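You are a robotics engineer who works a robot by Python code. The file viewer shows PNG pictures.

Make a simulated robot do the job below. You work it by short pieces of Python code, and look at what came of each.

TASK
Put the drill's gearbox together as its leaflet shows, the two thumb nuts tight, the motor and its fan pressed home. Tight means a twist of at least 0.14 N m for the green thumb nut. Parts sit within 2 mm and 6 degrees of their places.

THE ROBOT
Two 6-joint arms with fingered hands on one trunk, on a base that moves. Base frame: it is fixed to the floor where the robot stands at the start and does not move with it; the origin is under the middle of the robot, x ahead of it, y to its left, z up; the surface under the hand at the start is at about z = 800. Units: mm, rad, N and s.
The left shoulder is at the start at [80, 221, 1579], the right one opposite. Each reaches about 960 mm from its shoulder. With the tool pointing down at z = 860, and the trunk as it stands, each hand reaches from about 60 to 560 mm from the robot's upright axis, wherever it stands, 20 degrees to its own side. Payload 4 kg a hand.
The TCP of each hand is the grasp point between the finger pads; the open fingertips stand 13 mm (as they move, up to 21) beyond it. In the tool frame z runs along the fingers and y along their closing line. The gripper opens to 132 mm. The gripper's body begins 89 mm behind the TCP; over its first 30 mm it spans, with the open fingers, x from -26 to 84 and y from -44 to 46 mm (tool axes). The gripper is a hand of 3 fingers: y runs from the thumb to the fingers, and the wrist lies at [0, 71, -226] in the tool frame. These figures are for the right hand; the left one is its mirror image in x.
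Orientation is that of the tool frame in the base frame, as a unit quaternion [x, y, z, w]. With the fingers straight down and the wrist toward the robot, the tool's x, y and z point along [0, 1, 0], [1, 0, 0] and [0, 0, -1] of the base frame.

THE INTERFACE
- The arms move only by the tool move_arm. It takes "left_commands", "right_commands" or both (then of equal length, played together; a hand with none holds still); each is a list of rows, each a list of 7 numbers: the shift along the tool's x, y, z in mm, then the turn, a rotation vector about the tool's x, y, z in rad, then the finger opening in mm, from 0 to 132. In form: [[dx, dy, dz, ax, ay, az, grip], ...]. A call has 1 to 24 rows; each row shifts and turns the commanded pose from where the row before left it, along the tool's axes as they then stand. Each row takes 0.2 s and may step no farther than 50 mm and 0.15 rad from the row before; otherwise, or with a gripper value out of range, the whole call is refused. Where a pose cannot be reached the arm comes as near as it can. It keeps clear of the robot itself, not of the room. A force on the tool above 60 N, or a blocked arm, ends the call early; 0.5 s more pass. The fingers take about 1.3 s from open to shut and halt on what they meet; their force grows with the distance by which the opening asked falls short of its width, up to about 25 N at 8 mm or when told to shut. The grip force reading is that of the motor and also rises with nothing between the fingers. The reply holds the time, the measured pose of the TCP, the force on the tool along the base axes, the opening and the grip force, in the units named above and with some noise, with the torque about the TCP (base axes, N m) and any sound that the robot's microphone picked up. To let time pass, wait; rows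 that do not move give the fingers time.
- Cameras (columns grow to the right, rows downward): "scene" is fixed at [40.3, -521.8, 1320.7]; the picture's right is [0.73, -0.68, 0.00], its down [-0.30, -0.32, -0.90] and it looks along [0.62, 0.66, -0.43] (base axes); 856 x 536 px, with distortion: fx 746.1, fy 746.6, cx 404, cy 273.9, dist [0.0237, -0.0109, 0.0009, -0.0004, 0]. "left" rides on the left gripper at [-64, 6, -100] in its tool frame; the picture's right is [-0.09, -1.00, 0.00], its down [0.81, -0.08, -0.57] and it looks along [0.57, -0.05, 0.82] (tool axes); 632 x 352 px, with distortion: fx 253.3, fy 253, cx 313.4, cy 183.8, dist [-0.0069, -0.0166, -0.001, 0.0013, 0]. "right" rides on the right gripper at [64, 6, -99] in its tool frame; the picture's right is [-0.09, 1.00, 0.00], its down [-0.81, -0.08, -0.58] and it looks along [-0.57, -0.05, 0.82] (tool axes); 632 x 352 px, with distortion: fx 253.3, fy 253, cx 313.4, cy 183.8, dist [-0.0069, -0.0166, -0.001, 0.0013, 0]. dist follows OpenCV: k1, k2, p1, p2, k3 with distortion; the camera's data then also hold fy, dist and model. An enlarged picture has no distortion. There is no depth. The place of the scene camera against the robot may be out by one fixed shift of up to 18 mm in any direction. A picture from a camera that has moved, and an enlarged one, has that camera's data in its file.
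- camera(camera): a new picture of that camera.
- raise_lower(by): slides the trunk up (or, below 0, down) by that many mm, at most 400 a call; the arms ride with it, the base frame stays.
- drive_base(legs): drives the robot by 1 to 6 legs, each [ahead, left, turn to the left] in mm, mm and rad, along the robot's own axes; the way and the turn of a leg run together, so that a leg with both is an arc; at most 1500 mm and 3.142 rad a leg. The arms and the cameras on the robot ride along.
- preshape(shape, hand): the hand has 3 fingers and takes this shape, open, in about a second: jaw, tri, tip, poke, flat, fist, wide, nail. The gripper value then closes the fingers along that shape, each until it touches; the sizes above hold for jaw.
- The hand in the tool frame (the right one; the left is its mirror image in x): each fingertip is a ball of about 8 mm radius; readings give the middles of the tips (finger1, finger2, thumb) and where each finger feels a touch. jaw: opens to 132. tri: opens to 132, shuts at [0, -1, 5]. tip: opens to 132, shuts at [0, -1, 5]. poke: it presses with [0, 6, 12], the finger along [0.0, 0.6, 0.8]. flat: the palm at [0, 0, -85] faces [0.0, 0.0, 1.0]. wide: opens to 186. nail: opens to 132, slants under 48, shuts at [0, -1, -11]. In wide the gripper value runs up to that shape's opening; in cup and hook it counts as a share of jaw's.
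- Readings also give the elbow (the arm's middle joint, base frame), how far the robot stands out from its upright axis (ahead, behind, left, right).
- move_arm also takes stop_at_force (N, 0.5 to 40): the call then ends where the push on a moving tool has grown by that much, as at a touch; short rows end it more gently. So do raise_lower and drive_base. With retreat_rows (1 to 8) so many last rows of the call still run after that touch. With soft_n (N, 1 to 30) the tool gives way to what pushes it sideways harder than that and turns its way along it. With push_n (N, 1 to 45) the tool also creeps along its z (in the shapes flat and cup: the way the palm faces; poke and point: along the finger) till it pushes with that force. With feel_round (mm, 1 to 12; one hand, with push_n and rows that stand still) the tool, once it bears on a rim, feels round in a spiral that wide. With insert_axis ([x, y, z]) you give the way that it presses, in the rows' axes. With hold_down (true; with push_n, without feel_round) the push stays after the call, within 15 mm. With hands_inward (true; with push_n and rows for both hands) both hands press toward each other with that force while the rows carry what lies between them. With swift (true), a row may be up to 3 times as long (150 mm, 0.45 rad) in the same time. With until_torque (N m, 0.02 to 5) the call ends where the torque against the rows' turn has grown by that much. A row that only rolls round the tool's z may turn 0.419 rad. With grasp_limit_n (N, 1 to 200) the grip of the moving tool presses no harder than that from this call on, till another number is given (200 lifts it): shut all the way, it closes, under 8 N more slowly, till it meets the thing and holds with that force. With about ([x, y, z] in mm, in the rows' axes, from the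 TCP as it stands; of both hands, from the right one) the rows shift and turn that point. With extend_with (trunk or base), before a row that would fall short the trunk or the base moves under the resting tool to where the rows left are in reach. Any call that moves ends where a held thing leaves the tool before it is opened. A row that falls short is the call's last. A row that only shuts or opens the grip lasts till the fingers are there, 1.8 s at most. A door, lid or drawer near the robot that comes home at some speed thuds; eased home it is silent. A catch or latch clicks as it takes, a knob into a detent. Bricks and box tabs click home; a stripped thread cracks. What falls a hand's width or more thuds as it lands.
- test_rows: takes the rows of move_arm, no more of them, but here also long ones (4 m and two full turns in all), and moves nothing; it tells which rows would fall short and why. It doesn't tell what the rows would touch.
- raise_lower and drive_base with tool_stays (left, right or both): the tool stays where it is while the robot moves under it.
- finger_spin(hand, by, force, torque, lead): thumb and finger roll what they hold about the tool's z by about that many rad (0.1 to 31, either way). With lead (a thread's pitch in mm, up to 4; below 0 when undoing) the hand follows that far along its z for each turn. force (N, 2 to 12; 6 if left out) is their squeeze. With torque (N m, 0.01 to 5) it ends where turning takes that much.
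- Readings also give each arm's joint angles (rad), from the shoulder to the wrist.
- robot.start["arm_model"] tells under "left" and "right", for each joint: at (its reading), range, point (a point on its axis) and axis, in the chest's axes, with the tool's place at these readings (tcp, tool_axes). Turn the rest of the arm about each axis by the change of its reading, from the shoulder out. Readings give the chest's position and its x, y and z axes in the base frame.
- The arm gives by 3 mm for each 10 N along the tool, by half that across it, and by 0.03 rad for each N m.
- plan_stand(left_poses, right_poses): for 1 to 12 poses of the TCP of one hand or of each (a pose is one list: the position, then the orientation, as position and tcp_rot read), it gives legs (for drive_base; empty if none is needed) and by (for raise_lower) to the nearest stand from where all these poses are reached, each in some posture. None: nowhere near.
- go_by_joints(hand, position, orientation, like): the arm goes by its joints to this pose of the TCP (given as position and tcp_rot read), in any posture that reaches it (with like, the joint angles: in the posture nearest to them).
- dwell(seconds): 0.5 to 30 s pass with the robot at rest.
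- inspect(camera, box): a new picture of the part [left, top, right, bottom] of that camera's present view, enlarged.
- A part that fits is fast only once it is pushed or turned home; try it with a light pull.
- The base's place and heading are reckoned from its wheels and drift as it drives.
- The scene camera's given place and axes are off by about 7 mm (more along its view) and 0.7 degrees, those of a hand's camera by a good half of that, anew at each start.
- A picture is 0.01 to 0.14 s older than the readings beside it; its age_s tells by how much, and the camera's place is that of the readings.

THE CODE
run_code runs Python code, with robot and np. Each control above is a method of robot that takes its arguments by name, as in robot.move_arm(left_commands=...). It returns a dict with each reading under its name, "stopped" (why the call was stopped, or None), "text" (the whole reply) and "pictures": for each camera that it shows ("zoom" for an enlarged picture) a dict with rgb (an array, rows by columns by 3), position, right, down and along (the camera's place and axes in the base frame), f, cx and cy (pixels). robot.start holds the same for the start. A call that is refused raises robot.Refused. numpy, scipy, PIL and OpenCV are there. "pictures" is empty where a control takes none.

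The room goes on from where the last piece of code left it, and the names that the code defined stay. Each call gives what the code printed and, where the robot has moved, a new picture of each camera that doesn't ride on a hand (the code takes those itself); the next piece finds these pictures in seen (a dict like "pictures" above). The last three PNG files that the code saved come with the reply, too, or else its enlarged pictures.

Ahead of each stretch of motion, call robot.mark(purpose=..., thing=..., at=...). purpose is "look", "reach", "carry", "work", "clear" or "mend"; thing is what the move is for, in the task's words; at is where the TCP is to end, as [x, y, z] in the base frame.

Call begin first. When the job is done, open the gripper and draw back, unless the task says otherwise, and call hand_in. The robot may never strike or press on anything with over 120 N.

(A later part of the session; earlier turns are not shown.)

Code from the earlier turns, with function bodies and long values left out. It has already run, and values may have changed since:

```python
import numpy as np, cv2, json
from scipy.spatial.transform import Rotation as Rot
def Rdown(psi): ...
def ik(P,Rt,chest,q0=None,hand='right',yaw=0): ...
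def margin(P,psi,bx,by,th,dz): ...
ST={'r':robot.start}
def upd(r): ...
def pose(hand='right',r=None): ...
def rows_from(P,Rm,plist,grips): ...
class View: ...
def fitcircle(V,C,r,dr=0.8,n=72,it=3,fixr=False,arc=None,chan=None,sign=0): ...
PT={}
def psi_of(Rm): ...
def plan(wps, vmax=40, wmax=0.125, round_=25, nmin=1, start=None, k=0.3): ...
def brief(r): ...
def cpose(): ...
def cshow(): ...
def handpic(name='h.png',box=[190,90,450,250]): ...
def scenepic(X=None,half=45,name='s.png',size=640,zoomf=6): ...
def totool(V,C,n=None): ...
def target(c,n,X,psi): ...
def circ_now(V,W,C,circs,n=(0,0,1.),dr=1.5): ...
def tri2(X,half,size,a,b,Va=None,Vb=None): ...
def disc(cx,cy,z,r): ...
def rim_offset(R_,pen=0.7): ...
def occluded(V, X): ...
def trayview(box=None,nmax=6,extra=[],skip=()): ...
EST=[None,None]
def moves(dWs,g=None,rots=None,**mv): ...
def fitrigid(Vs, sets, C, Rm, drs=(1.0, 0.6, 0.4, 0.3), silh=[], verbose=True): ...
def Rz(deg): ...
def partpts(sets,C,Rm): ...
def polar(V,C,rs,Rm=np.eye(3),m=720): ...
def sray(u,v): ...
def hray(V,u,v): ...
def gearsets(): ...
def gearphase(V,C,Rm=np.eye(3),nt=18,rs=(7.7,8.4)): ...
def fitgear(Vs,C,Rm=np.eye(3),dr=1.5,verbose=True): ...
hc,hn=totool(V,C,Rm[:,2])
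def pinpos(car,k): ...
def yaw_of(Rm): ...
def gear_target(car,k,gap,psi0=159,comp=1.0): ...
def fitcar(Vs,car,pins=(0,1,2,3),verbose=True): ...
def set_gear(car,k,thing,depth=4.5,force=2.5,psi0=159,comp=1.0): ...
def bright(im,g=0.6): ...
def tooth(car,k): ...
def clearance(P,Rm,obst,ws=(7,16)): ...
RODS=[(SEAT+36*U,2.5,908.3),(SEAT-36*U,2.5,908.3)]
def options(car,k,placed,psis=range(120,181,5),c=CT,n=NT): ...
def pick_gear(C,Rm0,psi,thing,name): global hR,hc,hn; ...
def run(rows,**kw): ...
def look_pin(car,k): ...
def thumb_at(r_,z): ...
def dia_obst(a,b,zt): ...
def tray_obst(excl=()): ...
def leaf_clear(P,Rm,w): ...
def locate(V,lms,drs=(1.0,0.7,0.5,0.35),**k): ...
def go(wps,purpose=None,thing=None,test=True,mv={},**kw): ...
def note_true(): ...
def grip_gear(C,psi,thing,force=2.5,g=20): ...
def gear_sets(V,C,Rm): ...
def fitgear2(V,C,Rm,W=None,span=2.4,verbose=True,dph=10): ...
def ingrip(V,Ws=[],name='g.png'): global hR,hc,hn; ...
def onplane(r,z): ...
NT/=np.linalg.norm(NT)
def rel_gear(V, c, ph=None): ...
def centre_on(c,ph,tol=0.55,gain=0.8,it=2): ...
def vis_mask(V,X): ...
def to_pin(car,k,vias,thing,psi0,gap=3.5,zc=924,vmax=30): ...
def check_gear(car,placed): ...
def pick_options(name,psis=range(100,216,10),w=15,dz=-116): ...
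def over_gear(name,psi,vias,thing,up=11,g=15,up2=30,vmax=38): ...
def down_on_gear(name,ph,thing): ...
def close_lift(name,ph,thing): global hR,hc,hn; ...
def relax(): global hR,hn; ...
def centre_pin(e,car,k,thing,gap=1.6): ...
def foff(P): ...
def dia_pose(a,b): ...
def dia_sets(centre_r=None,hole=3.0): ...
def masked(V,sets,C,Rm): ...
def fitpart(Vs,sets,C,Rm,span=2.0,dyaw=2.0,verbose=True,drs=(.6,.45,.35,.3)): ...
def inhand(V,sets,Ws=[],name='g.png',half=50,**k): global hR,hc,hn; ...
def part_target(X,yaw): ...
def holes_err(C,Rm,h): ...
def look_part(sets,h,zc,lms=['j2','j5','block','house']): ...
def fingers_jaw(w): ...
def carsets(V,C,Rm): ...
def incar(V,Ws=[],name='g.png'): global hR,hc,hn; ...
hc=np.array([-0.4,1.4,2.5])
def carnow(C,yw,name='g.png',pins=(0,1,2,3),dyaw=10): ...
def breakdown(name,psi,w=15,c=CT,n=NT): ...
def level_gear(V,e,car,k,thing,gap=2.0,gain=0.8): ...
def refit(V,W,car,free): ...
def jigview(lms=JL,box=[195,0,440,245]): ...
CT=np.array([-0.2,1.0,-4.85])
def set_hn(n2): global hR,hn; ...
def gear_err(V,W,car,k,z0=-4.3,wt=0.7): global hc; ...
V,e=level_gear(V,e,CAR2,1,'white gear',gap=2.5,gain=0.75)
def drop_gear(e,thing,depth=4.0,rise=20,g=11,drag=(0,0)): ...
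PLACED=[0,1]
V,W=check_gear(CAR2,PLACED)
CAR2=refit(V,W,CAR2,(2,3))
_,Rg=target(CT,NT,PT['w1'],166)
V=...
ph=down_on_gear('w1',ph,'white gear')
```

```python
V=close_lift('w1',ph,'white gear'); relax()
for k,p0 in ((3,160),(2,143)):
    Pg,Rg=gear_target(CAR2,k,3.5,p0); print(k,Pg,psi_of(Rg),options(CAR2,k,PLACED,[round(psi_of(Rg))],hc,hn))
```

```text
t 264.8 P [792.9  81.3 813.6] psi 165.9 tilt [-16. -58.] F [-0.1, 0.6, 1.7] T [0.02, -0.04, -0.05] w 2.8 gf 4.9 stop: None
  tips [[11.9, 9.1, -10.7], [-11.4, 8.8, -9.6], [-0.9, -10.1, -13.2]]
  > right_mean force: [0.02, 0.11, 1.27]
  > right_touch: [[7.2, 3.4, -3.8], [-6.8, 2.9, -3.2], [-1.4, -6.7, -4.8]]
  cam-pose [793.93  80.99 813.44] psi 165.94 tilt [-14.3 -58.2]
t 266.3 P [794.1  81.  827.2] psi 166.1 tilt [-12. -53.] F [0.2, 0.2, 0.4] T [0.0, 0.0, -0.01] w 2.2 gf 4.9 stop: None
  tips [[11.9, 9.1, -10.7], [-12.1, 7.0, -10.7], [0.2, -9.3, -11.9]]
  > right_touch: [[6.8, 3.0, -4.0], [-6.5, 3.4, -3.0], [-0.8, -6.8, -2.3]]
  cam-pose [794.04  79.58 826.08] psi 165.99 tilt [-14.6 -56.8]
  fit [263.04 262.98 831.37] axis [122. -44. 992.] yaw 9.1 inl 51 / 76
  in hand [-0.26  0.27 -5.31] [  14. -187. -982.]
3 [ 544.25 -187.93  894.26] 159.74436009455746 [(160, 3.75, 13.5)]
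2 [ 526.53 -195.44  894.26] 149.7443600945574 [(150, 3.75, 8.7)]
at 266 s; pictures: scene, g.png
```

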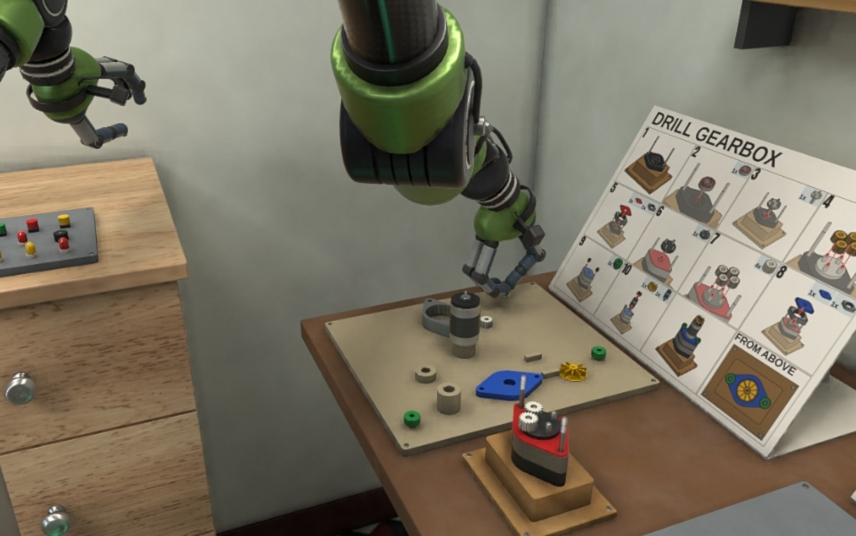

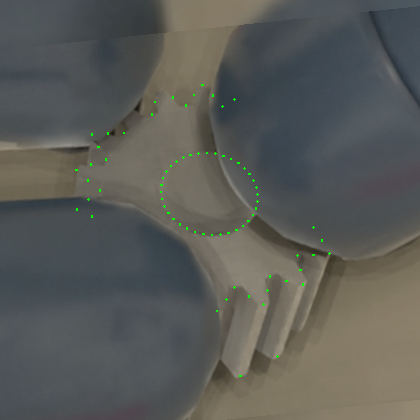

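```python
Pg,Rg=gear_target(CAR2,3,5.5,160)
V,W,e=to_pin(CAR2,3,[((785,60,875),EST[1],0),((690,-70,930),Rg,0)],'white gear',160,gap=5.5,zc=928,vmax=34)
```

```text
psi 159.74436009455746 [(160, 3.75, 13.5)]
t 270.3 P [ 549.7 -186.4  894.7] psi 159.8 tilt [-53. -96.] F [0.7, -0.3, 1.1] T [0.0, -0.02, 0.0] w 2.8 gf 4.9 stop: None
  tips [[11.9, 9.1, -10.7], [-12.5, 9.4, -11.5], [-0.6, -10.2, -13.1]]
  > right_touch: [[7.2, 3.6, -4.4], [-6.7, 3.3, -3.1], [-0.4, -6.6, -3.2]]
  cam-pose [ 550.32 -186.78  894.04] psi 159.77 tilt [-53.8 -96.7]
  locate dv [-1.15  0.7  -0.96  1.5   0.66 -0.22] inl [(32, 32), (13, 13), (0, 0), (3, 8), (0, 0), (46, 53)]
  true [ 549.08 -185.6   894.49] psi 159.84
  fit [ 17.31  -1.67 899.49] axis [  -5.   20. 1000.] yaw 3.1 inl 58 / 82
  in hand [-0.35  0.96 -5.14] [  -1.  -98. -995.]
  hc [-0.72  0.93 -4.55] bottom vs pin [4.5  2.73 2.9 ] phase err 0.6
at 270 s; pictures: scene, s.png, g.png
```

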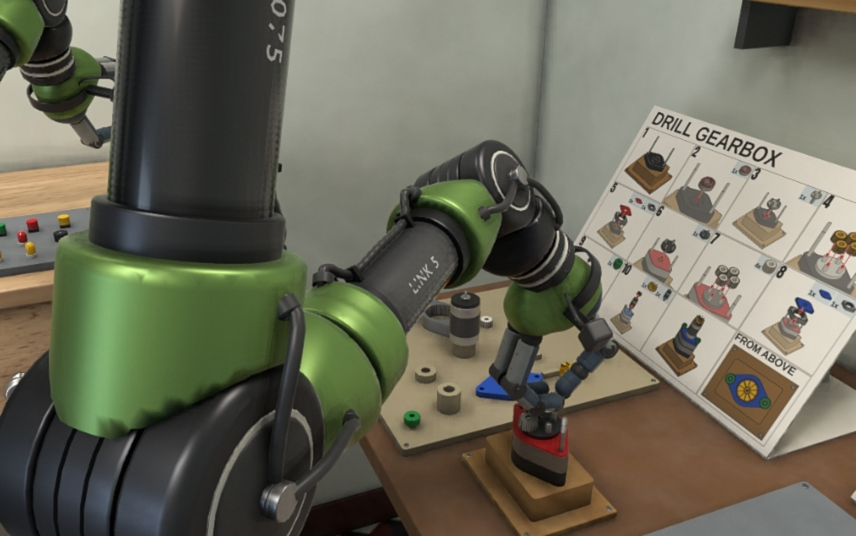

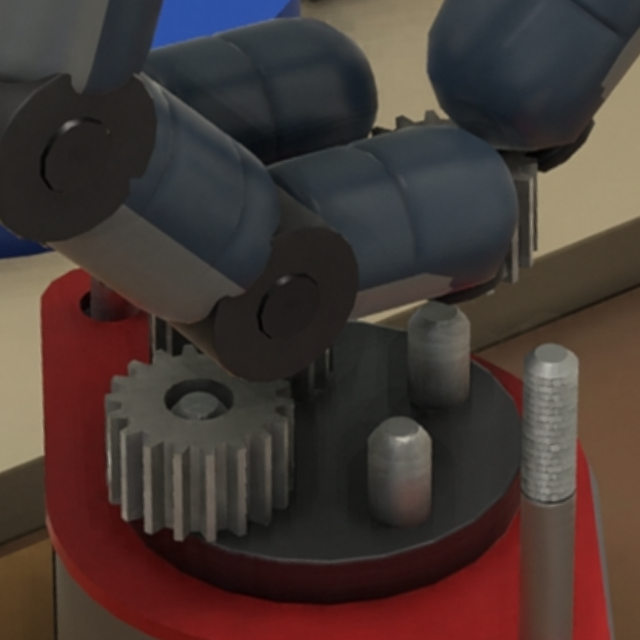

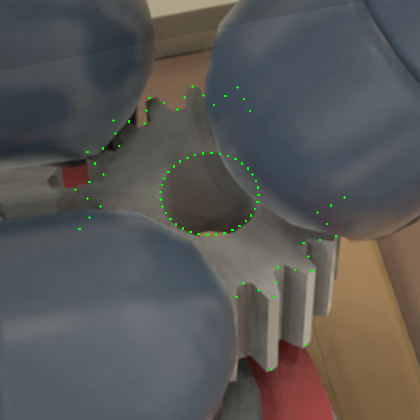

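```python
V,e=centre_pin(e,CAR2,3,'white gear',gap=2.2); W=scenepic(CAR2[0]+[0,0,14],30)
```

```text
t 271.0 P [ 544.1 -188.7  895.9] psi 159.8 tilt [-53. -98.] F [-0.5, -0.5, 0.2] T [0.02, 0.0, 0.02] w 2.8 gf 4.9 stop: None
  tips [[11.9, 9.1, -10.7], [-12.5, 9.4, -11.5], [-0.6, -10.2, -13.1]]
  > right_touch: [[7.0, 4.2, -3.2], [-7.1, 3.2, -3.0], [-0.5, -6.7, -2.8]]
  cam-pose [ 544.78 -190.65  895.11] psi 159.69 tilt [-52.2 -98.7]
  locate dv [ 0.74  0.86 -1.66  1.2   1.88  0.58] inl [(32, 32), (17, 24), (4, 4), (0, 2), (0, 0), (48, 55)]
  true [ 544.36 -188.45  895.52] psi 159.79
  fit [ 12.57  -4.54 900.5 ] axis [ -14.   15. 1000.] yaw 3.2 inl 59 / 83
  in hand [-0.32  0.96 -5.12] [   6.  -92. -996.]
  hc [-0.69  0.93 -4.55] bottom vs pin [-0.14 -0.11  3.93] phase err 0.7
at 271 s; pictures: scene, g.png, s.png
```

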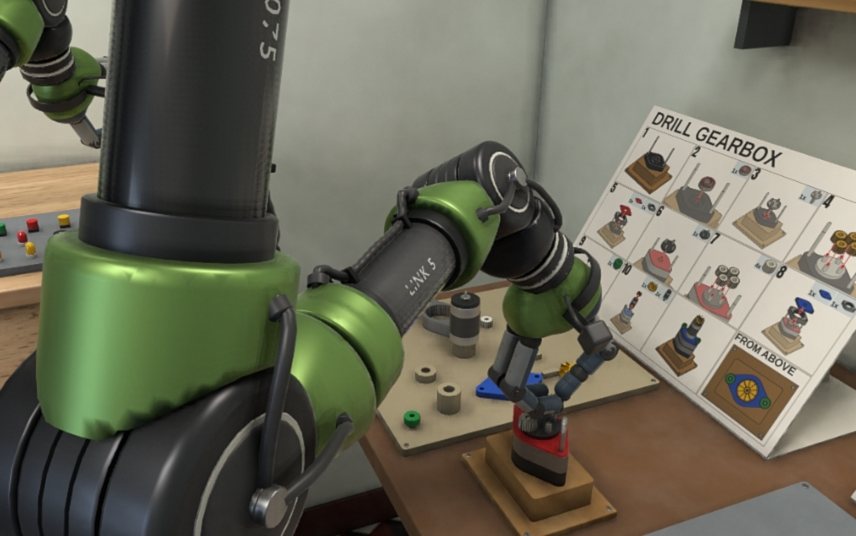

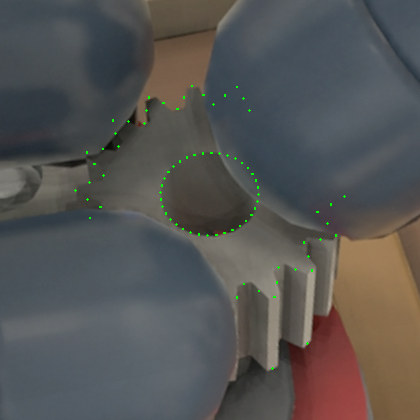

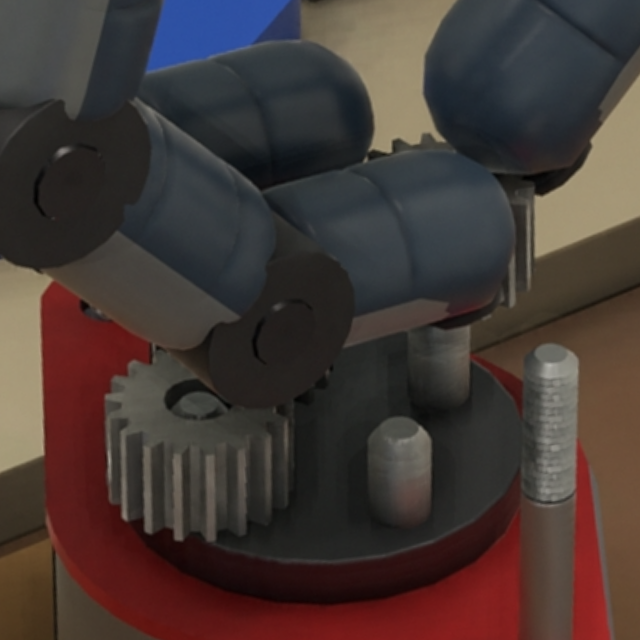

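```python
drop_gear(e+[-0.05,-0.1,0.2],'white gear',depth=3.9); PLACED=[0,1,3]
V,W=check_gear(CAR2,PLACED); CAR2=refit(V,W,CAR2,(2,))
```

```text
t 272.6 P [ 544.4 -190.7  886.6] psi 159.8 tilt [-53. -96.] F [0.1, 0.7, -0.5] T [0.03, -0.02, 0.02] w 2.8 gf 4.9 stop: None
  tips [[11.9, 9.1, -10.7], [-12.5, 9.4, -11.5], [-0.6, -10.2, -13.1]]
  > right_touch: [[7.7, 4.0, -3.9], [-7.2, 2.8, -2.7], [-1.0, -6.8, -3.3]]
  cam-pose [ 545.63 -191.49  887.17] psi 159.79 tilt [-53.  -99.2]
t 274.6 P [ 544.7 -189.9  908. ] psi 159.8 tilt [-53. -98.] F [0.5, 0.1, -0.1] T [0.01, -0.02, -0.03] w 9.8 gf 0.0 stop: None
  tips [[11.6, 13.7, -9.5], [-11.5, 14.4, -9.5], [0.0, -14.3, -12.6]]
  cam-pose [ 546.11 -190.86  906.86] psi 159.70 tilt [ -52.3 -100.2]
  locate dv [ 1.67  2.04 -0.79  1.73  0.94 -0.66] inl [(32, 32), (19, 24), (8, 10), (1, 5), (17, 24), (49, 67)]
  true [ 544.36 -189.76  907.62] psi 159.81
  gear 0 hand [ 0.03 -1.23] r 3.44 e 0.04;  gear 0 scene [-1.37 -0.3 ] r 3.02 e 0.16;
  gear 1 hand [ 0.9  -0.66] r 3.95 e 0.18;  gear 1 scene [ 0.38 -0.74] r 3.24 e 0.02;
  gear 3 hand [ 0.07 -1.4 ] r 3.27 e 0.02;  gear 3 scene [ 0.3  -1.32] r 3.23 e 0.02;
  fit [  0.42  -0.03 876.08] axis [  14.  -18. 1000.] yaw 67.6 inl 80 / 178
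at 275 s; pictures: scene, h.png, s.png, g.png
```

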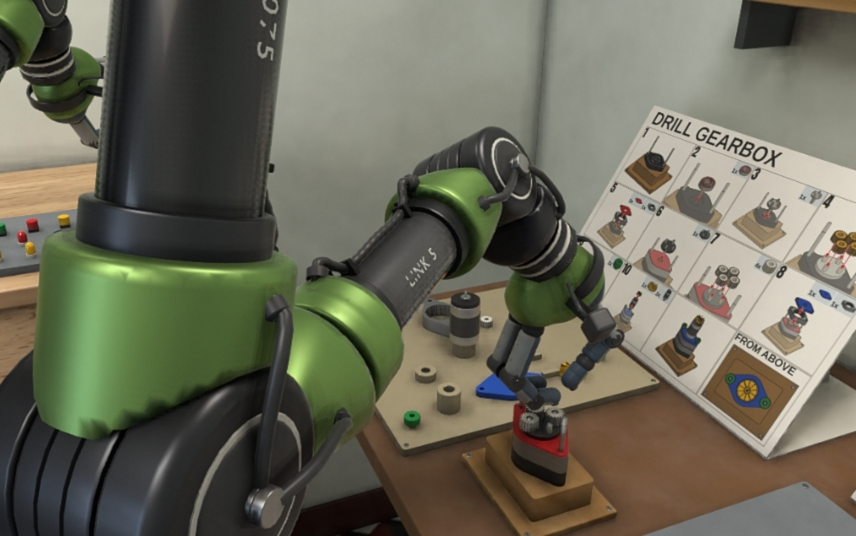

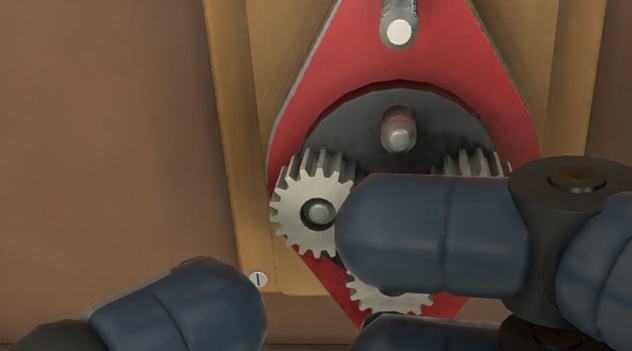

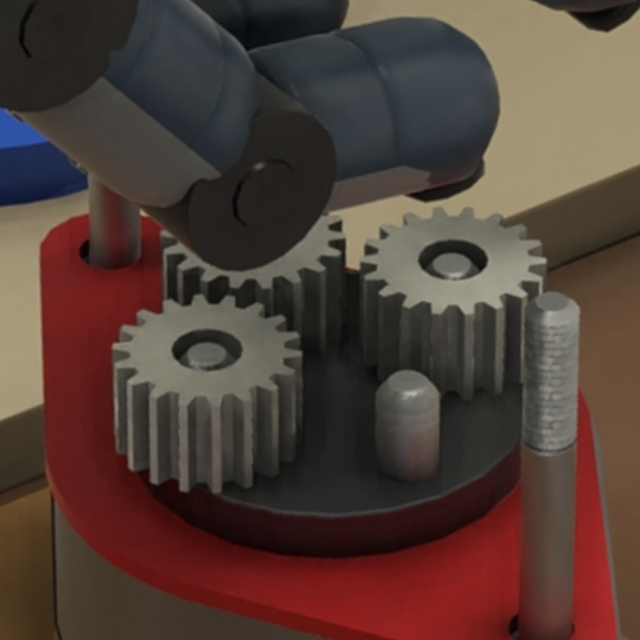

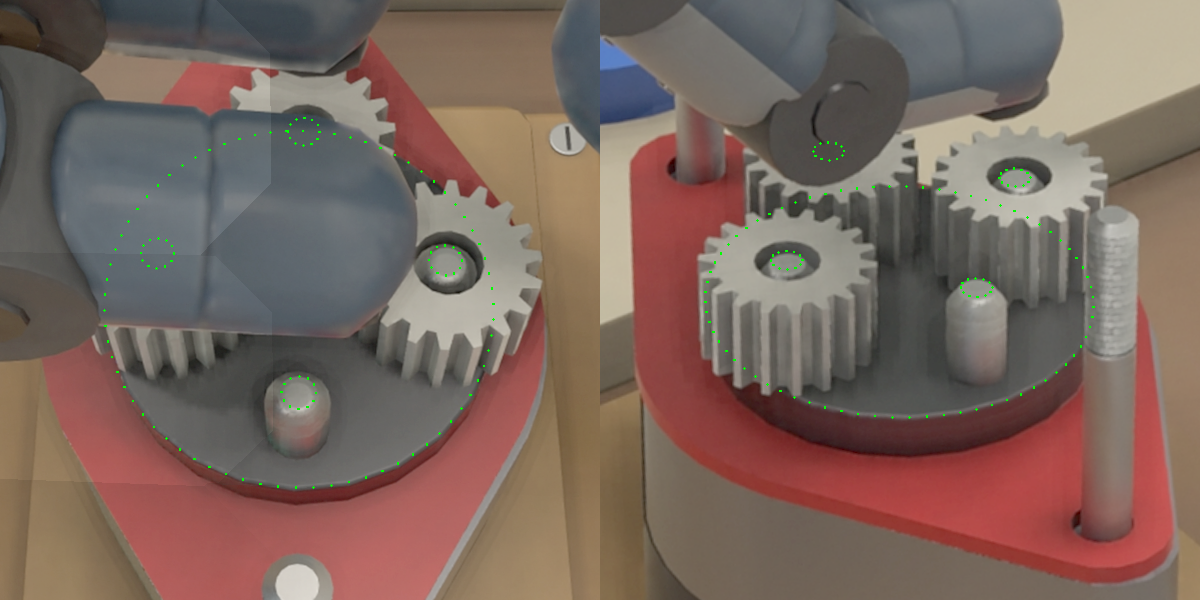

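```python
CAR2=(CAR2[0]+[0.15,-0.15,0],67.3)
for psi in (70,75,80):
    Pg,Rg=target(CT,NT,PT['w2'],psi)
    P0,R0_=cpose(); rows=rows_from(P0,R0_,[(np.array([690,-40,930.]),Rdown(110)),(Pg+[0,0,60],Rg),(Pg,Rg)],[15]*3)
    print(psi,robot.test_rows(right_commands=rows)['text'][:420],'\n')
for dz in (-146,-156,-166,-176): print(dz,pick_options('w2',psis=range(66,85,3),dz=dz,w=13))
print(ST['r']['chest position'] if 'chest position' in ST['r'] else [k for k in ST['r']])
```

```text
70 right hand would fall short: row 2, 3 (row 2: joint 5 at its end (1 is at the shoulder); short by 57.0 mm and 0.367 rad; the last pose is in reach with the trunk moved by -50.0 mm; with extend_with the robot looks for a place from which the rows are in reach)
right fingertips at the last pose, as now bent (base frame): [[715.0, 70.0, 822.0], [737.0, 63.0, 822.0], [717.0, 41.0, 826.0]] 

75 right hand would fall short: row 3 (row 3: the arm is stretched; short by 26.0 mm and 0.0 rad; the last pose is in reach with the trunk moved by -50.0 mm; with extend_with the robot looks for a place from which the rows are in reach)
right fingertips at the last pose, as now bent (base frame): [[713.0, 69.0, 822.0], [737.0, 64.0, 822.0], [718.0, 40.0, 826.0]] 

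80 right hand would fall short: row 3 (row 3: the arm is stretched; short by 21.0 mm and 0.0 rad; the last pose is in reach with the trunk moved by -50.0 mm; with extend_with the robot looks for a place from which the rows are in reach)
right fingertips at the last pose, as now bent (base frame): [[712.0, 69.0, 822.0], [736.0, 65.0, 822.0], [719.0, 40.0, 826.0]] 

-146 [(66, 10.3, 111.2, -4.5), (69, 8.7, 111.9, -3.25), (72, 7.1, 112.6, -1.9), (75, 5.5, 113.1, 0.18), (78, 3.7, 113.6, 0.25), (81, 2.0, 114.2, 0.23), (84, 0.4, 114.8, 0.23)]
-156 [(66, 10.3, 111.2, 0.18), (69, 8.7, 111.9, 0.2), (72, 7.1, 112.6, 0.18), (75, 5.5, 113.1, 0.17), (78, 3.7, 113.6, 0.17), (81, 2.0, 114.2, 0.17), (84, 0.4, 114.8, 0.18)]
-166 [(66, 10.3, 111.2, 0.11), (69, 8.7, 111.9, 0.11), (72, 7.1, 112.6, 0.11), (75, 5.5, 113.1, 0.11), (78, 3.7, 113.6, 0.11), (81, 2.0, 114.2, 0.12), (84, 0.4, 114.8, 0.13)]
-176 [(66, 10.3, 111.2, 0.05), (69, 8.7, 111.9, 0.05), (72, 7.1, 112.6, 0.05), (75, 5.5, 113.1, 0.06), (78, 3.7, 113.6, 0.07), (81, 2.0, 114.2, 0.08), (84, 0.4, 114.8, 0.09)]
[99.3, -59.2, 1463.9]
at 275 s; pictures: scene
```

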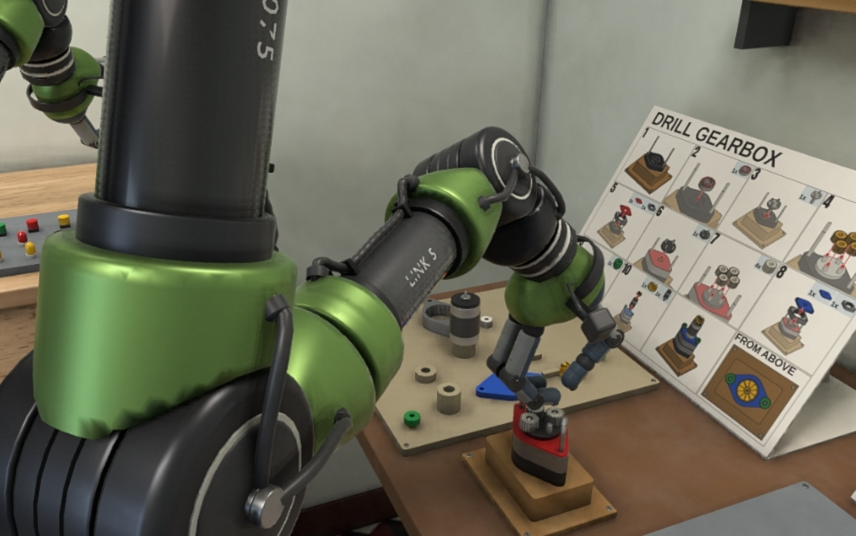

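```python
def jq(P,R_,dz,psi):
    ch=np.array([96.5,-61.6,1579.5+dz])+Rot.from_euler('z',0.44).apply([5.2,1.7,0])
    q,e,mg=margin(P,psi,96.5,-61.6,0.44,dz); q,e,mg=ik(P,R_,ch,q,yaw=0.44); return np.round(q,2),round(e,1),round(mg,2)
for psi in (74,77):
    Pg,Rg=target(CT,NT,PT['w2'],psi)
    for up in (30,35,40,45,50,60,70): print(psi,up,jq(Pg+[0,0,up],Rg,-116,psi))
Pg,Rg=target(CT,NT,PT['w2'],76)
wps=[((548,-186,930),EST[1],13),((680,-60,925),Rdown(140),14),((722,30,885),target(CT,NT,PT['w2'],100)[1],14),(Pg+[0,0,54],Rg,14)]
rows,out=plan(wps,start=tuple(EST),vmax=34,round_=22); print(len(rows)); print(robot.test_rows(right_commands=rows[:24])['text'])
for P_,R_ in out: print(np.round(P_),round(psi_of(R_)),round(clearance(P_,R_,tray_obst(['w2'])+RODS,(14,)),1),jq(P_,R_,-116,psi_of(R_)))
```

```text
74 30 (array([-0.2 ,  0.88,  0.  ,  0.21, -0.44, -1.72, -0.58]), np.float64(0.9), np.float64(0.18))
74 35 (array([-0.2 ,  0.83,  0.  ,  0.33, -0.44, -1.79, -0.61]), np.float64(0.0), np.float64(0.22))
74 40 (array([-0.2 ,  0.79,  0.  ,  0.42, -0.45, -1.84, -0.63]), np.float64(0.0), np.float64(0.17))
74 45 (array([-0.2 ,  0.77,  0.  ,  0.49, -0.45, -1.87, -0.65]), np.float64(0.0), np.float64(0.14))
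74 50 (array([-0.2 ,  0.75,  0.  ,  0.53, -0.46, -1.9 , -0.66]), np.float64(0.0), np.float64(0.11))
74 60 (array([-0.2 ,  0.72,  0.  ,  0.62, -0.47, -1.95, -0.69]), np.float64(0.0), np.float64(0.06))
74 70 (array([-0.2 ,  0.71,  0.  ,  0.68, -0.47, -1.99, -0.71]), np.float64(0.0), np.float64(0.02))
77 30 (array([-0.21,  0.83,  0.  ,  0.31, -0.47, -1.75, -0.64]), np.float64(0.0), np.float64(0.26))
77 35 (array([-0.21,  0.79,  0.  ,  0.41, -0.47, -1.8 , -0.67]), np.float64(0.0), np.float64(0.2))
77 40 (array([-0.21,  0.77,  0.  ,  0.48, -0.48, -1.84, -0.68]), np.float64(0.0), np.float64(0.17))
77 45 (array([-0.21,  0.75,  0.  ,  0.53, -0.48, -1.87, -0.7 ]), np.float64(0.0), np.float64(0.14))
77 50 (array([-0.21,  0.73,  0.  ,  0.57, -0.49, -1.9 , -0.71]), np.float64(0.0), np.float64(0.11))
77 60 (array([-0.21,  0.71,  0.  ,  0.65, -0.49, -1.94, -0.74]), np.float64(0.0), np.float64(0.07))
77 70 (array([-0.21,  0.69,  0.  ,  0.71, -0.5 , -1.98, -0.76]), np.float64(0.0), np.float64(0.03))
20
every row is in reach
right fingertips at the last pose, as now bent (base frame): [[715.0, 68.0, 876.0], [739.0, 63.0, 876.0], [720.0, 39.0, 880.0]]
[ 546. -188.  916.] 160 18.5 (array([ 0.07, -0.47,  0.  ,  2.21, -0.56, -1.15, -2.35]), np.float64(0.0), np.float64(0.36))
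[ 551. -183.  924.] 160 18.2 (array([ 0.06, -0.45,  0.  ,  2.22, -0.56, -1.18, -2.36]), np.float64(0.0), np.float64(0.35))
[ 561. -174.  929.] 158 20.8 (array([ 0.04, -0.4 ,  0.  ,  2.2 , -0.58, -1.24, -2.33]), np.float64(0.0), np.float64(0.36))
[ 577. -159.  929.] 155 24.6 (array([ 0.01, -0.33,  0.  ,  2.16, -0.59, -1.31, -2.28]), np.float64(0.0), np.float64(0.41))
[ 596. -140.  928.] 153 32.4 (array([-0.02, -0.24,  0.  ,  2.09, -0.61, -1.38, -2.23]), np.float64(0.0), np.float64(0.48))
[ 619. -118.  927.] 149 54.6 (array([-0.05, -0.15,  0.  ,  2.  , -0.63, -1.44, -2.17]), np.float64(0.0), np.float64(0.56))
[643. -95. 926.] 146 86.0 (array([-0.07, -0.04,  0.  ,  1.9 , -0.64, -1.5 , -2.11]), np.float64(0.0), np.float64(0.51))
[667. -72. 925.] 142 66.4 (array([-0.08,  0.06,  0.  ,  1.79, -0.65, -1.55, -2.04]), np.float64(0.0), np.float64(0.46))
[683. -53. 922.] 137 52.3 (array([-0.11,  0.14,  0.  ,  1.68, -0.67, -1.6 , -1.94]), np.float64(0.0), np.float64(0.41))
[691. -37. 915.] 130 41.1 (array([-0.14,  0.2 ,  0.  ,  1.58, -0.71, -1.66, -1.8 ]), np.float64(0.0), np.float64(0.35))
[698. -21. 908.] 123 29.6 (array([-0.16,  0.26,  0.  ,  1.47,  2.41,  1.72,  1.48]), np.float64(0.0), np.float64(0.29))
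[706.  -5. 901.] 116 24.5 (array([-0.18,  0.33,  0.  ,  1.35,  2.4 ,  1.78,  1.62]), np.float64(0.0), np.float64(0.23))
[713.  11. 893.] 108 24.4 (array([-0.2 ,  0.41,  0.  ,  1.21, -0.73, -1.82, -1.37]), np.float64(0.0), np.float64(0.18))
[720.  26. 887.] 101 31.3 (array([-0.21,  0.49,  0.  ,  1.06, -0.7 , -1.86, -1.22]), np.float64(0.0), np.float64(0.15))
[722.  35. 881.] 95 37.2 (array([-0.21,  0.55,  0.  ,  0.94, -0.66, -1.89, -1.09]), np.float64(0.0), np.float64(0.12))
[723.  40. 877.] 89 41.2 (array([-0.21,  0.6 ,  0.  ,  0.85, -0.61, -1.91, -0.98]), np.float64(0.0), np.float64(0.09))
[723.  44. 874.] 84 44.7 (array([-0.21,  0.64,  0.  ,  0.77, -0.57, -1.92, -0.88]), np.float64(0.0), np.float64(0.08))
[723.  48. 872.] 81 42.2 (array([-0.21,  0.68,  0.  ,  0.7 , -0.53, -1.93, -0.81]), np.float64(0.0), np.float64(0.08))
[723.  50. 870.] 78 39.9 (array([-0.2 ,  0.71,  0.  ,  0.64, -0.5 , -1.92, -0.75]), np.float64(0.0), np.float64(0.09))
[723.  52. 868.] 76 38.5 (array([-0.2 ,  0.73,  0.  ,  0.59, -0.48, -1.92, -0.71]), np.float64(0.0), np.float64(0.09))
at 275 s; pictures: scene
```

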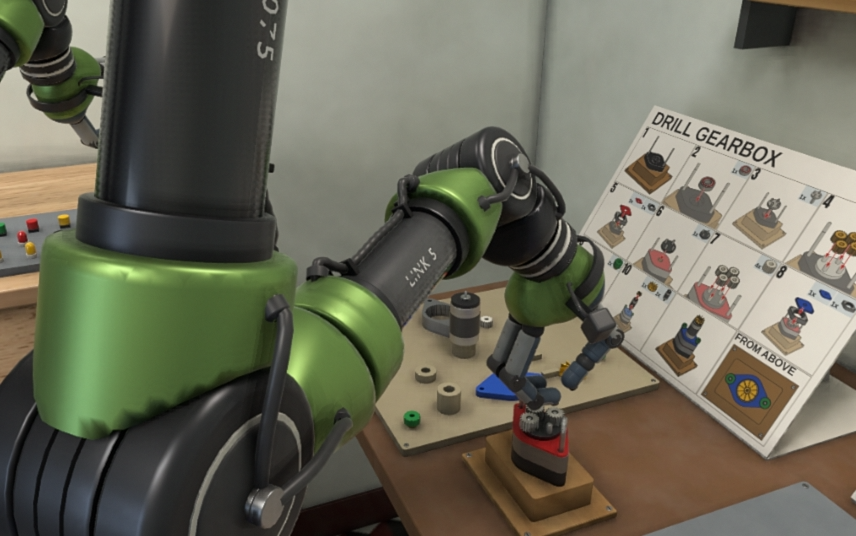

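```python
Rl=Rot.from_quat(ST['r']['left_tcp_rot']).as_matrix(); Pl=np.array(ST['r']['left_position'])
print('left lowest',min((Pl+Rl@np.array([x,y,z]))[2] for x in (-84,28) for y in (-46,46) for z in (-138,13)))
robot.mark(purpose='reach',thing='white gear',at=[float(x) for x in Pg+[0,0,12]])
r=go(wps,vmax=34,round_=22)
def trunk(by,**k):
    r=upd(robot.raise_lower(by=by,**k)); brief(r); Pc,Rc=cshow(); Pr,_=pose()
    P=EST[0]+([0,0,0] if k.get('tool_stays') else [0,0,by]); Pm=(Pc+Pr)/2
    EST[:]=(0.5*P+0.5*Pm if np.linalg.norm(P-Pm)<4 else Pm),Rc; print('  chest',r['chest position'],r['trunk travel left (down, up)']); return r
print(ST['r']['chest position'])
r=trunk(-float(round(EST[0][2]-Pg[2]-13)))
V=trayview([272,115,362,190],skip=['w2']); handpic()
C=fitcircle(V,PT['w2'],3.22,2.4)[0]; ph=gearphase(V,C)[0]; C,Rm=fitgear2(V,C,Rz(ph),span=0.6,dph=4); print('  moved by',C-PT['w2'],'in tool',totool(V,C)); ph=yaw_of(Rm)
```

```text
left lowest 1012.1723470558635
t 279.1 P [719.5  52.1 867.6] psi 75.9 tilt [-67.  14.] F [0.8, -0.3, 0.9] T [0.04, 0.01, -0.01] w 12.6 gf 0.0 stop: None
  tips [[11.9, 14.6, -9.8], [-11.5, 14.4, -9.5], [-0.6, -15.7, -11.4]]
  cam-pose [720.85  51.8  868.18] psi 75.93 tilt [-68.   14.7]
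[102.3, -58.5, 1463.6]
t 280.3 P [719.   52.1 826.5] psi 76.0 tilt [-65.  16.] F [0.0, 0.8, -0.2] T [0.03, 0.0, -0.03] w 12.6 gf 0.1 stop: None
  tips [[11.9, 14.6, -9.8], [-11.5, 14.4, -9.5], [-0.6, -15.7, -11.4]]
  cam-pose [721.8   51.36 825.03] psi 75.95 tilt [-66.6  13.2]
  chest [101.9, -58.8, 1422.7] [-675.0, 165.0]
  lm ['r2B', 'r2A', 'blB', 'fan', 's1', 's3']
  locate dv [ 0.9   0.53 -0.66 -0.22  0.09 -1.91] inl [(30, 32), (18, 32), (0, 0), (17, 32), (20, 24), (11, 18)]
  true [720.72  51.68 826.58] psi 75.99
  fit [193.38 236.02 818.85] axis [  -2.   -1. 1000.] yaw 8.8 inl 99 / 105
  moved by [ 0.09 -0.14 -0.15] in tool [-2.73  2.58  7.58]
at 280 s; pictures: scene, h.png
```

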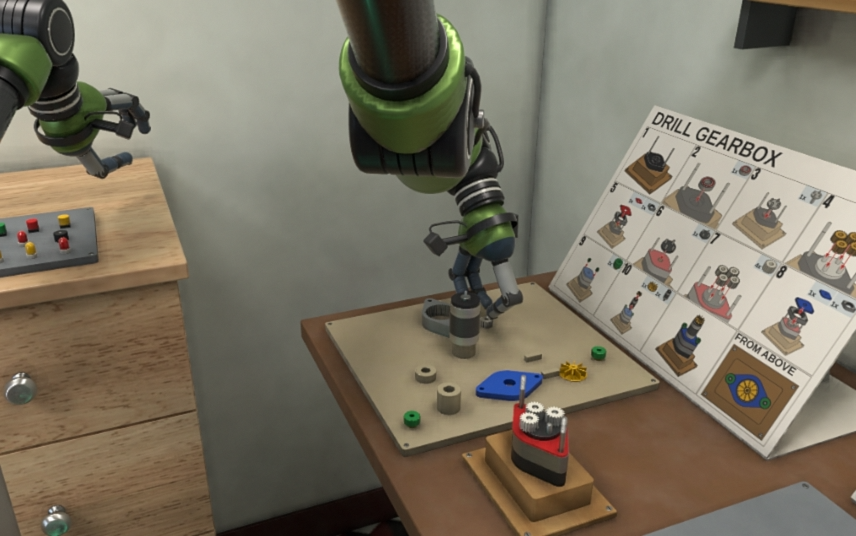

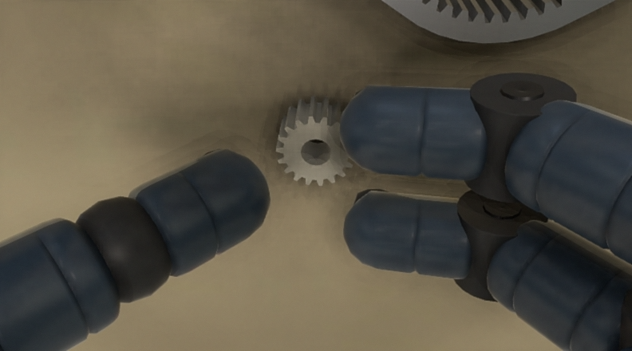

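```python
ph=down_on_gear('w2',ph,'white gear'); handpic()
```

```text
t 282.1 P [720.8  52.  813.5] psi 76.0 tilt [-67.  16.] F [-0.2, -0.6, -0.8] T [-0.03, 0.01, 0.01] w 12.6 gf 0.0 stop: None
  tips [[11.9, 14.6, -9.8], [-11.5, 14.4, -9.5], [-0.6, -15.7, -11.4]]
  cam-pose [723.36  52.12 813.47] psi 75.93 tilt [-65.7  15.5]
  gear in tool [-0.8   1.33 -5.49] tilt [-3.  0.] true [722.61  51.7  813.62]
at 282 s; pictures: scene, h.png
```

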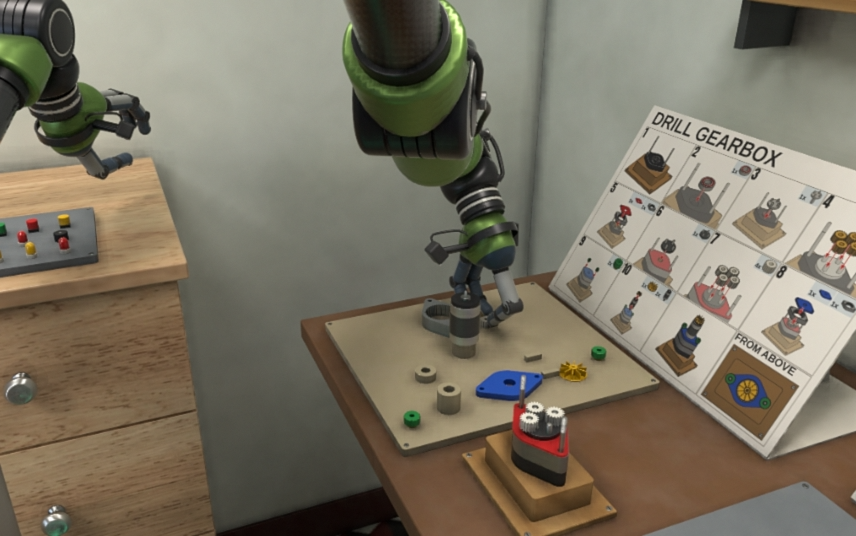

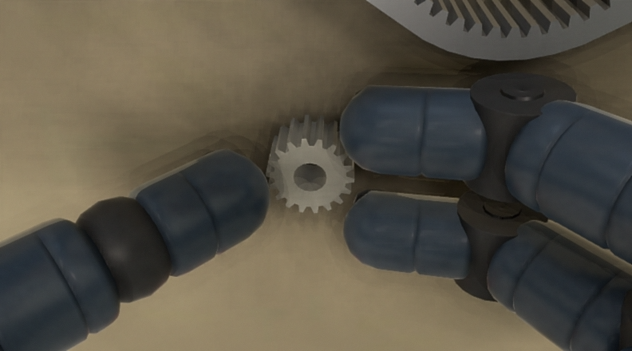

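```python
r=moves([EST[1]@np.array([-0.5,0.1,-0.6])])
V=View('right').grab([275,135,365,205]); ph=rel_gear(V,PT['w2'],ph)
ct=EST[1].T@(PT['w2']-EST[0])
if abs(ct[0]-CT[0])<0.7 and abs(ct[2]-CT[2])<0.7:
    V=close_lift('w2',ph,'white gear')
```

```text
t 282.5 P [722.5  51.8 815. ] psi 76.0 tilt [-67.  16.] F [0.7, 0.4, -0.6] T [0.04, 0.0, -0.02] w 12.6 gf 0.1 stop: None
  tips [[11.9, 14.6, -9.8], [-11.5, 14.4, -9.5], [-0.6, -15.7, -11.4]]
  cam-pose [723.65  50.95 814.68] psi 75.99 tilt [-67.1  15.9]
  gear in tool [-0.44  1.16 -4.65] tilt [-3.  2.] true [723.01  51.83 814.44]
t 283.5 P [722.2  51.6 815.3] psi 76.0 tilt [-67.  16.] F [-1.1, 0.0, 0.9] T [0.0, -0.02, 0.0] w 0.9 gf 5.7 stop: None
  tips [[12.1, 9.0, -10.2], [-12.8, 8.1, -11.0], [0.3, -9.5, -12.0]]
  > right_mean force: [-0.23, -0.2, 0.8]
  > right_touch: [[7.0, 3.1, -2.4], [-7.3, 3.7, -3.3], [-1.1, -7.5, -3.3]]
  cam-pose [722.34  51.12 815.44] psi 75.93 tilt [-66.9  14.8]
t 284.8 P [721.3  51.6 830.3] psi 76.0 tilt [-67.  16.] F [-0.8, -0.8, -0.3] T [0.02, 0.01, -0.02] w 0.8 gf 5.0 stop: None
  tips [[12.1, 9.0, -10.2], [-12.1, 8.7, -9.7], [0.3, -9.5, -12.0]]
  > right_touch: [[7.2, 3.8, -2.9], [-6.8, 3.4, -2.4], [-1.4, -7.0, -2.0]]
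  cam-pose [721.89  51.81 828.02] psi 75.91 tilt [-64.6  14.2]
  fit [191.79 235.65 831.82] axis [ -25.   -9. 1000.] yaw 12.1 inl 40 / 79
  in hand [-0.2   0.66 -3.85] [  21.  -81. -997.]
at 285 s; pictures: scene, g.png
```

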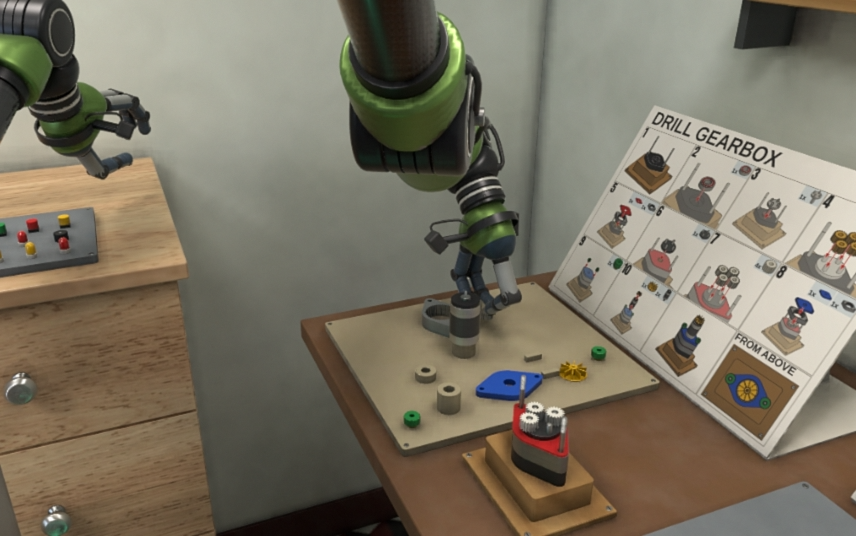

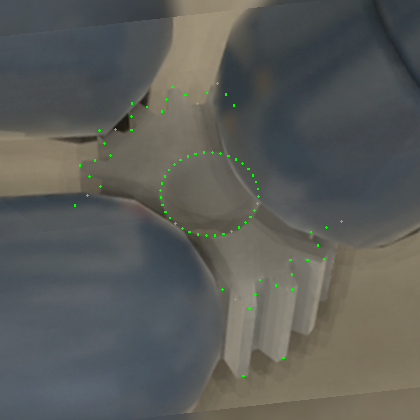

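```python
tests={'ring2':((682,99,826),160),'ring2up':((660,60,930),160),'blue':((632,-64,813),67),'blueup':((620,-80,880),80),'nut1':((763,-98,817),159),'nut2':((500,-37,817),159),'mot':((650,26,880),159),'motup':((650,26,930),159),'fan':((711,-97,815),159),'jig890':((530,-183,890),159),'jig940':((530,-183,940),159),'jig1000':((530,-183,1000),159),'rodB':((517,-217,915),159)}
for n,(P_,psi) in tests.items(): print(n,[jq(np.array(P_,float),Rdown(psi),dz,psi)[1:] for dz in (-116,-86,-56,-26)])
relax(); Pg,Rg=gear_target(CAR2,2,5.5,143); print(psi_of(Rg),options(CAR2,2,PLACED,[135,140,145,150,155],hc,hn))
```

```text
ring2 [(np.float64(0.0), np.float64(0.79)), (np.float64(0.0), np.float64(0.87)), (np.float64(0.0), np.float64(0.46)), (np.float64(0.0), np.float64(0.58))]
ring2up [(np.float64(0.0), np.float64(0.52)), (np.float64(0.0), np.float64(0.59)), (np.float64(0.0), np.float64(0.66)), (np.float64(0.0), np.float64(0.73))]
blue [(np.float64(5.0), np.float64(0.0)), (np.float64(0.0), np.float64(0.07)), (np.float64(0.0), np.float64(0.17)), (np.float64(0.0), np.float64(0.28))]
blueup [(np.float64(22.0), np.float64(0.0)), (np.float64(7.2), np.float64(0.0)), (np.float64(0.0), np.float64(0.04)), (np.float64(0.0), np.float64(0.12))]
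nut1 [(np.float64(0.0), np.float64(0.74)), (np.float64(0.0), np.float64(0.81)), (np.float64(0.0), np.float64(0.89)), (np.float64(0.0), np.float64(0.78))]
nut2 [(np.float64(0.0), np.float64(0.66)), (np.float64(0.0), np.float64(0.72)), (np.float64(0.0), np.float64(0.79)), (np.float64(0.0), np.float64(0.86))]
mot [(np.float64(0.0), np.float64(0.63)), (np.float64(0.0), np.float64(0.7)), (np.float64(0.0), np.float64(0.77)), (np.float64(0.0), np.float64(0.85))]
motup [(np.float64(0.0), np.float64(0.51)), (np.float64(0.0), np.float64(0.58)), (np.float64(0.0), np.float64(0.65)), (np.float64(0.0), np.float64(0.73))]
fan [(np.float64(0.0), np.float64(0.77)), (np.float64(0.0), np.float64(0.83)), (np.float64(0.0), np.float64(0.9)), (np.float64(0.0), np.float64(0.98))]
jig890 [(np.float64(0.0), np.float64(0.41)), (np.float64(0.0), np.float64(0.5)), (np.float64(0.0), np.float64(0.59)), (np.float64(0.0), np.float64(0.69))]
jig940 [(np.float64(0.0), np.float64(0.27)), (np.float64(0.0), np.float64(0.36)), (np.float64(0.0), np.float64(0.44)), (np.float64(0.0), np.float64(0.53))]
jig1000 [(np.float64(0.0), np.float64(0.13)), (np.float64(0.0), np.float64(0.2)), (np.float64(0.0), np.float64(0.27)), (np.float64(0.0), np.float64(0.36))]
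rodB [(np.float64(0.0), np.float64(0.3)), (np.float64(0.0), np.float64(0.39)), (np.float64(0.0), np.float64(0.48)), (np.float64(0.0), np.float64(0.57))]
135.93397425689528 [(135, 6.0, 10.3), (140, 6.0, 10.4), (145, 6.0, 9.0), (150, 6.0, 7.6), (155, 6.0, 6.2)]
at 285 s; pictures: none, as the robot has not moved
```

```python
robot.mark(purpose='carry',thing='white gear',at=[float(x) for x in EST[0]+[0,0,102]])
r=trunk(102.0); DZ=r['chest position'][2]-1579.5; print(DZ)
Pg,Rg=gear_target(CAR2,2,5.5,143)
Rmid=target(hc,hn,[0,0,0],108)[1]
V,W,e=to_pin(CAR2,2,[((705,15,929),Rmid,0),((640,-70,929),Rg,0)],'white gear',143,gap=5.5,zc=927,vmax=34)
```

```text
t 286.8 P [722.6  52.2 929.2] psi 76.1 tilt [-67.  16.] F [0.1, 0.1, 0.7] T [0.04, 0.03, 0.0] w 0.8 gf 5.1 stop: None
  tips [[12.1, 9.0, -10.2], [-12.1, 8.7, -9.7], [0.3, -9.5, -12.0]]
  > right_touch: [[7.3, 3.5, -3.3], [-7.3, 2.9, -3.2], [-0.4, -7.6, -1.9]]
  cam-pose [722.6   51.38 929.72] psi 75.97 tilt [-66.7  13.3]
  chest [102.4, -57.9, 1523.8] [-777.0, 63.0]
-55.700000000000045
psi 135.93397425689528 [(136, 6.0, 10.5)]
t 291.9 P [ 530.5 -193.4  898.1] psi 136.0 tilt [-58. -31.] F [0.2, -0.2, -0.3] T [-0.01, 0.01, 0.01] w 0.8 gf 5.6 stop: None
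  tips [[12.1, 9.0, -10.2], [-12.1, 8.7, -9.7], [0.3, -9.5, -12.0]]
  > right_touch: [[6.9, 3.7, -3.0], [-7.2, 1.9, -3.1], [-1.1, -7.7, -2.1]]
  cam-pose [ 532.15 -194.78  896.11] psi 135.88 tilt [-57.6 -33. ]
  locate dv [ 0.67  0.51 -2.9   2.42 -0.62 -1.27] inl [(32, 32), (19, 24), (0, 0), (1, 1), (14, 19), (42, 47)]
  true [ 529.54 -193.73  896.61] psi 136.04
  fit [ -1.42  -9.86 900.13] axis [ 22. -25. 999.] yaw 73.4 inl 51 / 79
  in hand [-0.23  0.71 -3.59] [  22.  -98. -995.]
  hc [ 0.08  0.73 -4.09] bottom vs pin [2.74 2.84 4.64] phase err 1.4
at 292 s; pictures: scene, s.png, g.png
```

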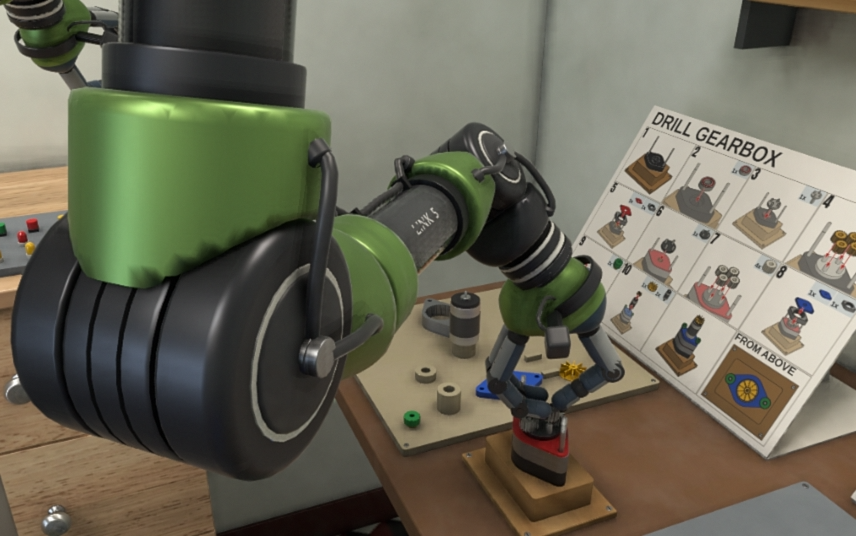

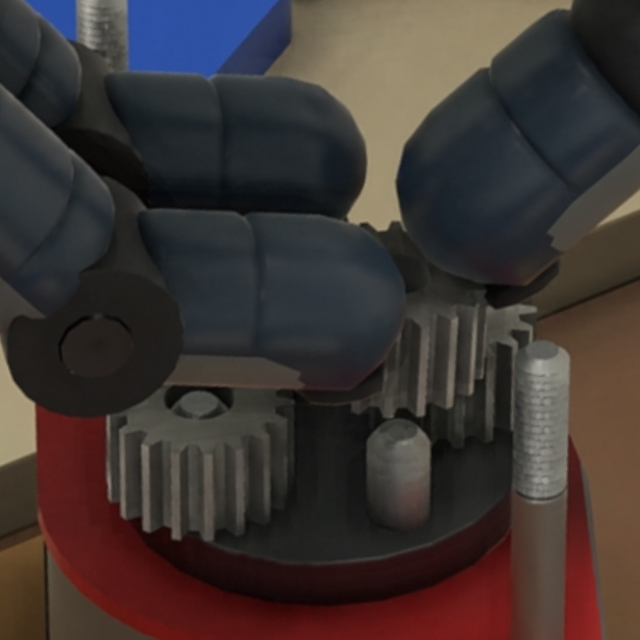

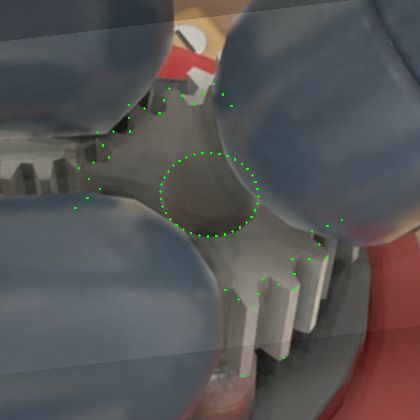

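```python
gear_err.__defaults__=(-3.8,0.7)
e=gear_err(V,None,CAR2,2)
V,e=centre_pin(e,CAR2,2,'white gear',gap=2.2); W=scenepic(CAR2[0]+[0,0,14],30)
print('pin seen',fitcircle(W,pinpos(CAR2,2),1.55,1.0)[0]-pinpos(CAR2,2))
```

```text
fit [ -1.5   -9.9  900.37] axis [ -16.   -4. 1000.] yaw 72.8 inl 52 / 78
  in hand [-0.14  0.72 -3.82] [  33.  -56. -998.]
  hc [-0.15  0.72 -3.81] bottom vs pin [3.3  2.78 4.36] phase err 0.8
t 292.8 P [ 525.9 -196.1  894.7] psi 136.0 tilt [-58. -31.] F [0.5, 0.9, 0.8] T [0.0, -0.01, -0.01] w 0.8 gf 5.2 stop: None
  tips [[12.1, 9.0, -10.2], [-12.1, 8.7, -9.7], [0.3, -9.5, -12.0]]
  > right_touch: [[7.4, 3.4, -2.6], [-7.7, 1.8, -3.2], [-0.6, -9.0, -2.2]]
  cam-pose [ 526.18 -196.81  894.71] psi 136.08 tilt [-59.6 -32.7]
  locate dv [-0.93 -0.17  0.7   0.43 -0.75 -0.07] inl [(31, 31), (18, 24), (12, 17), (4, 5), (4, 15), (35, 41)]
  true [ 525.49 -196.88  894.37] psi 136.05
  fit [ -5.57 -13.06 898.08] axis [ 26. -28. 999.] yaw 73.5 inl 53 / 78
  in hand [-0.13  0.72 -3.77] [  21. -103. -994.]
  hc [-0.12  0.72 -3.79] bottom vs pin [-1.2  -0.16  2.11] phase err 1.5
pin seen [ 0.65 -0.06  0.  ]
at 293 s; pictures: scene, g.png, s.png
```

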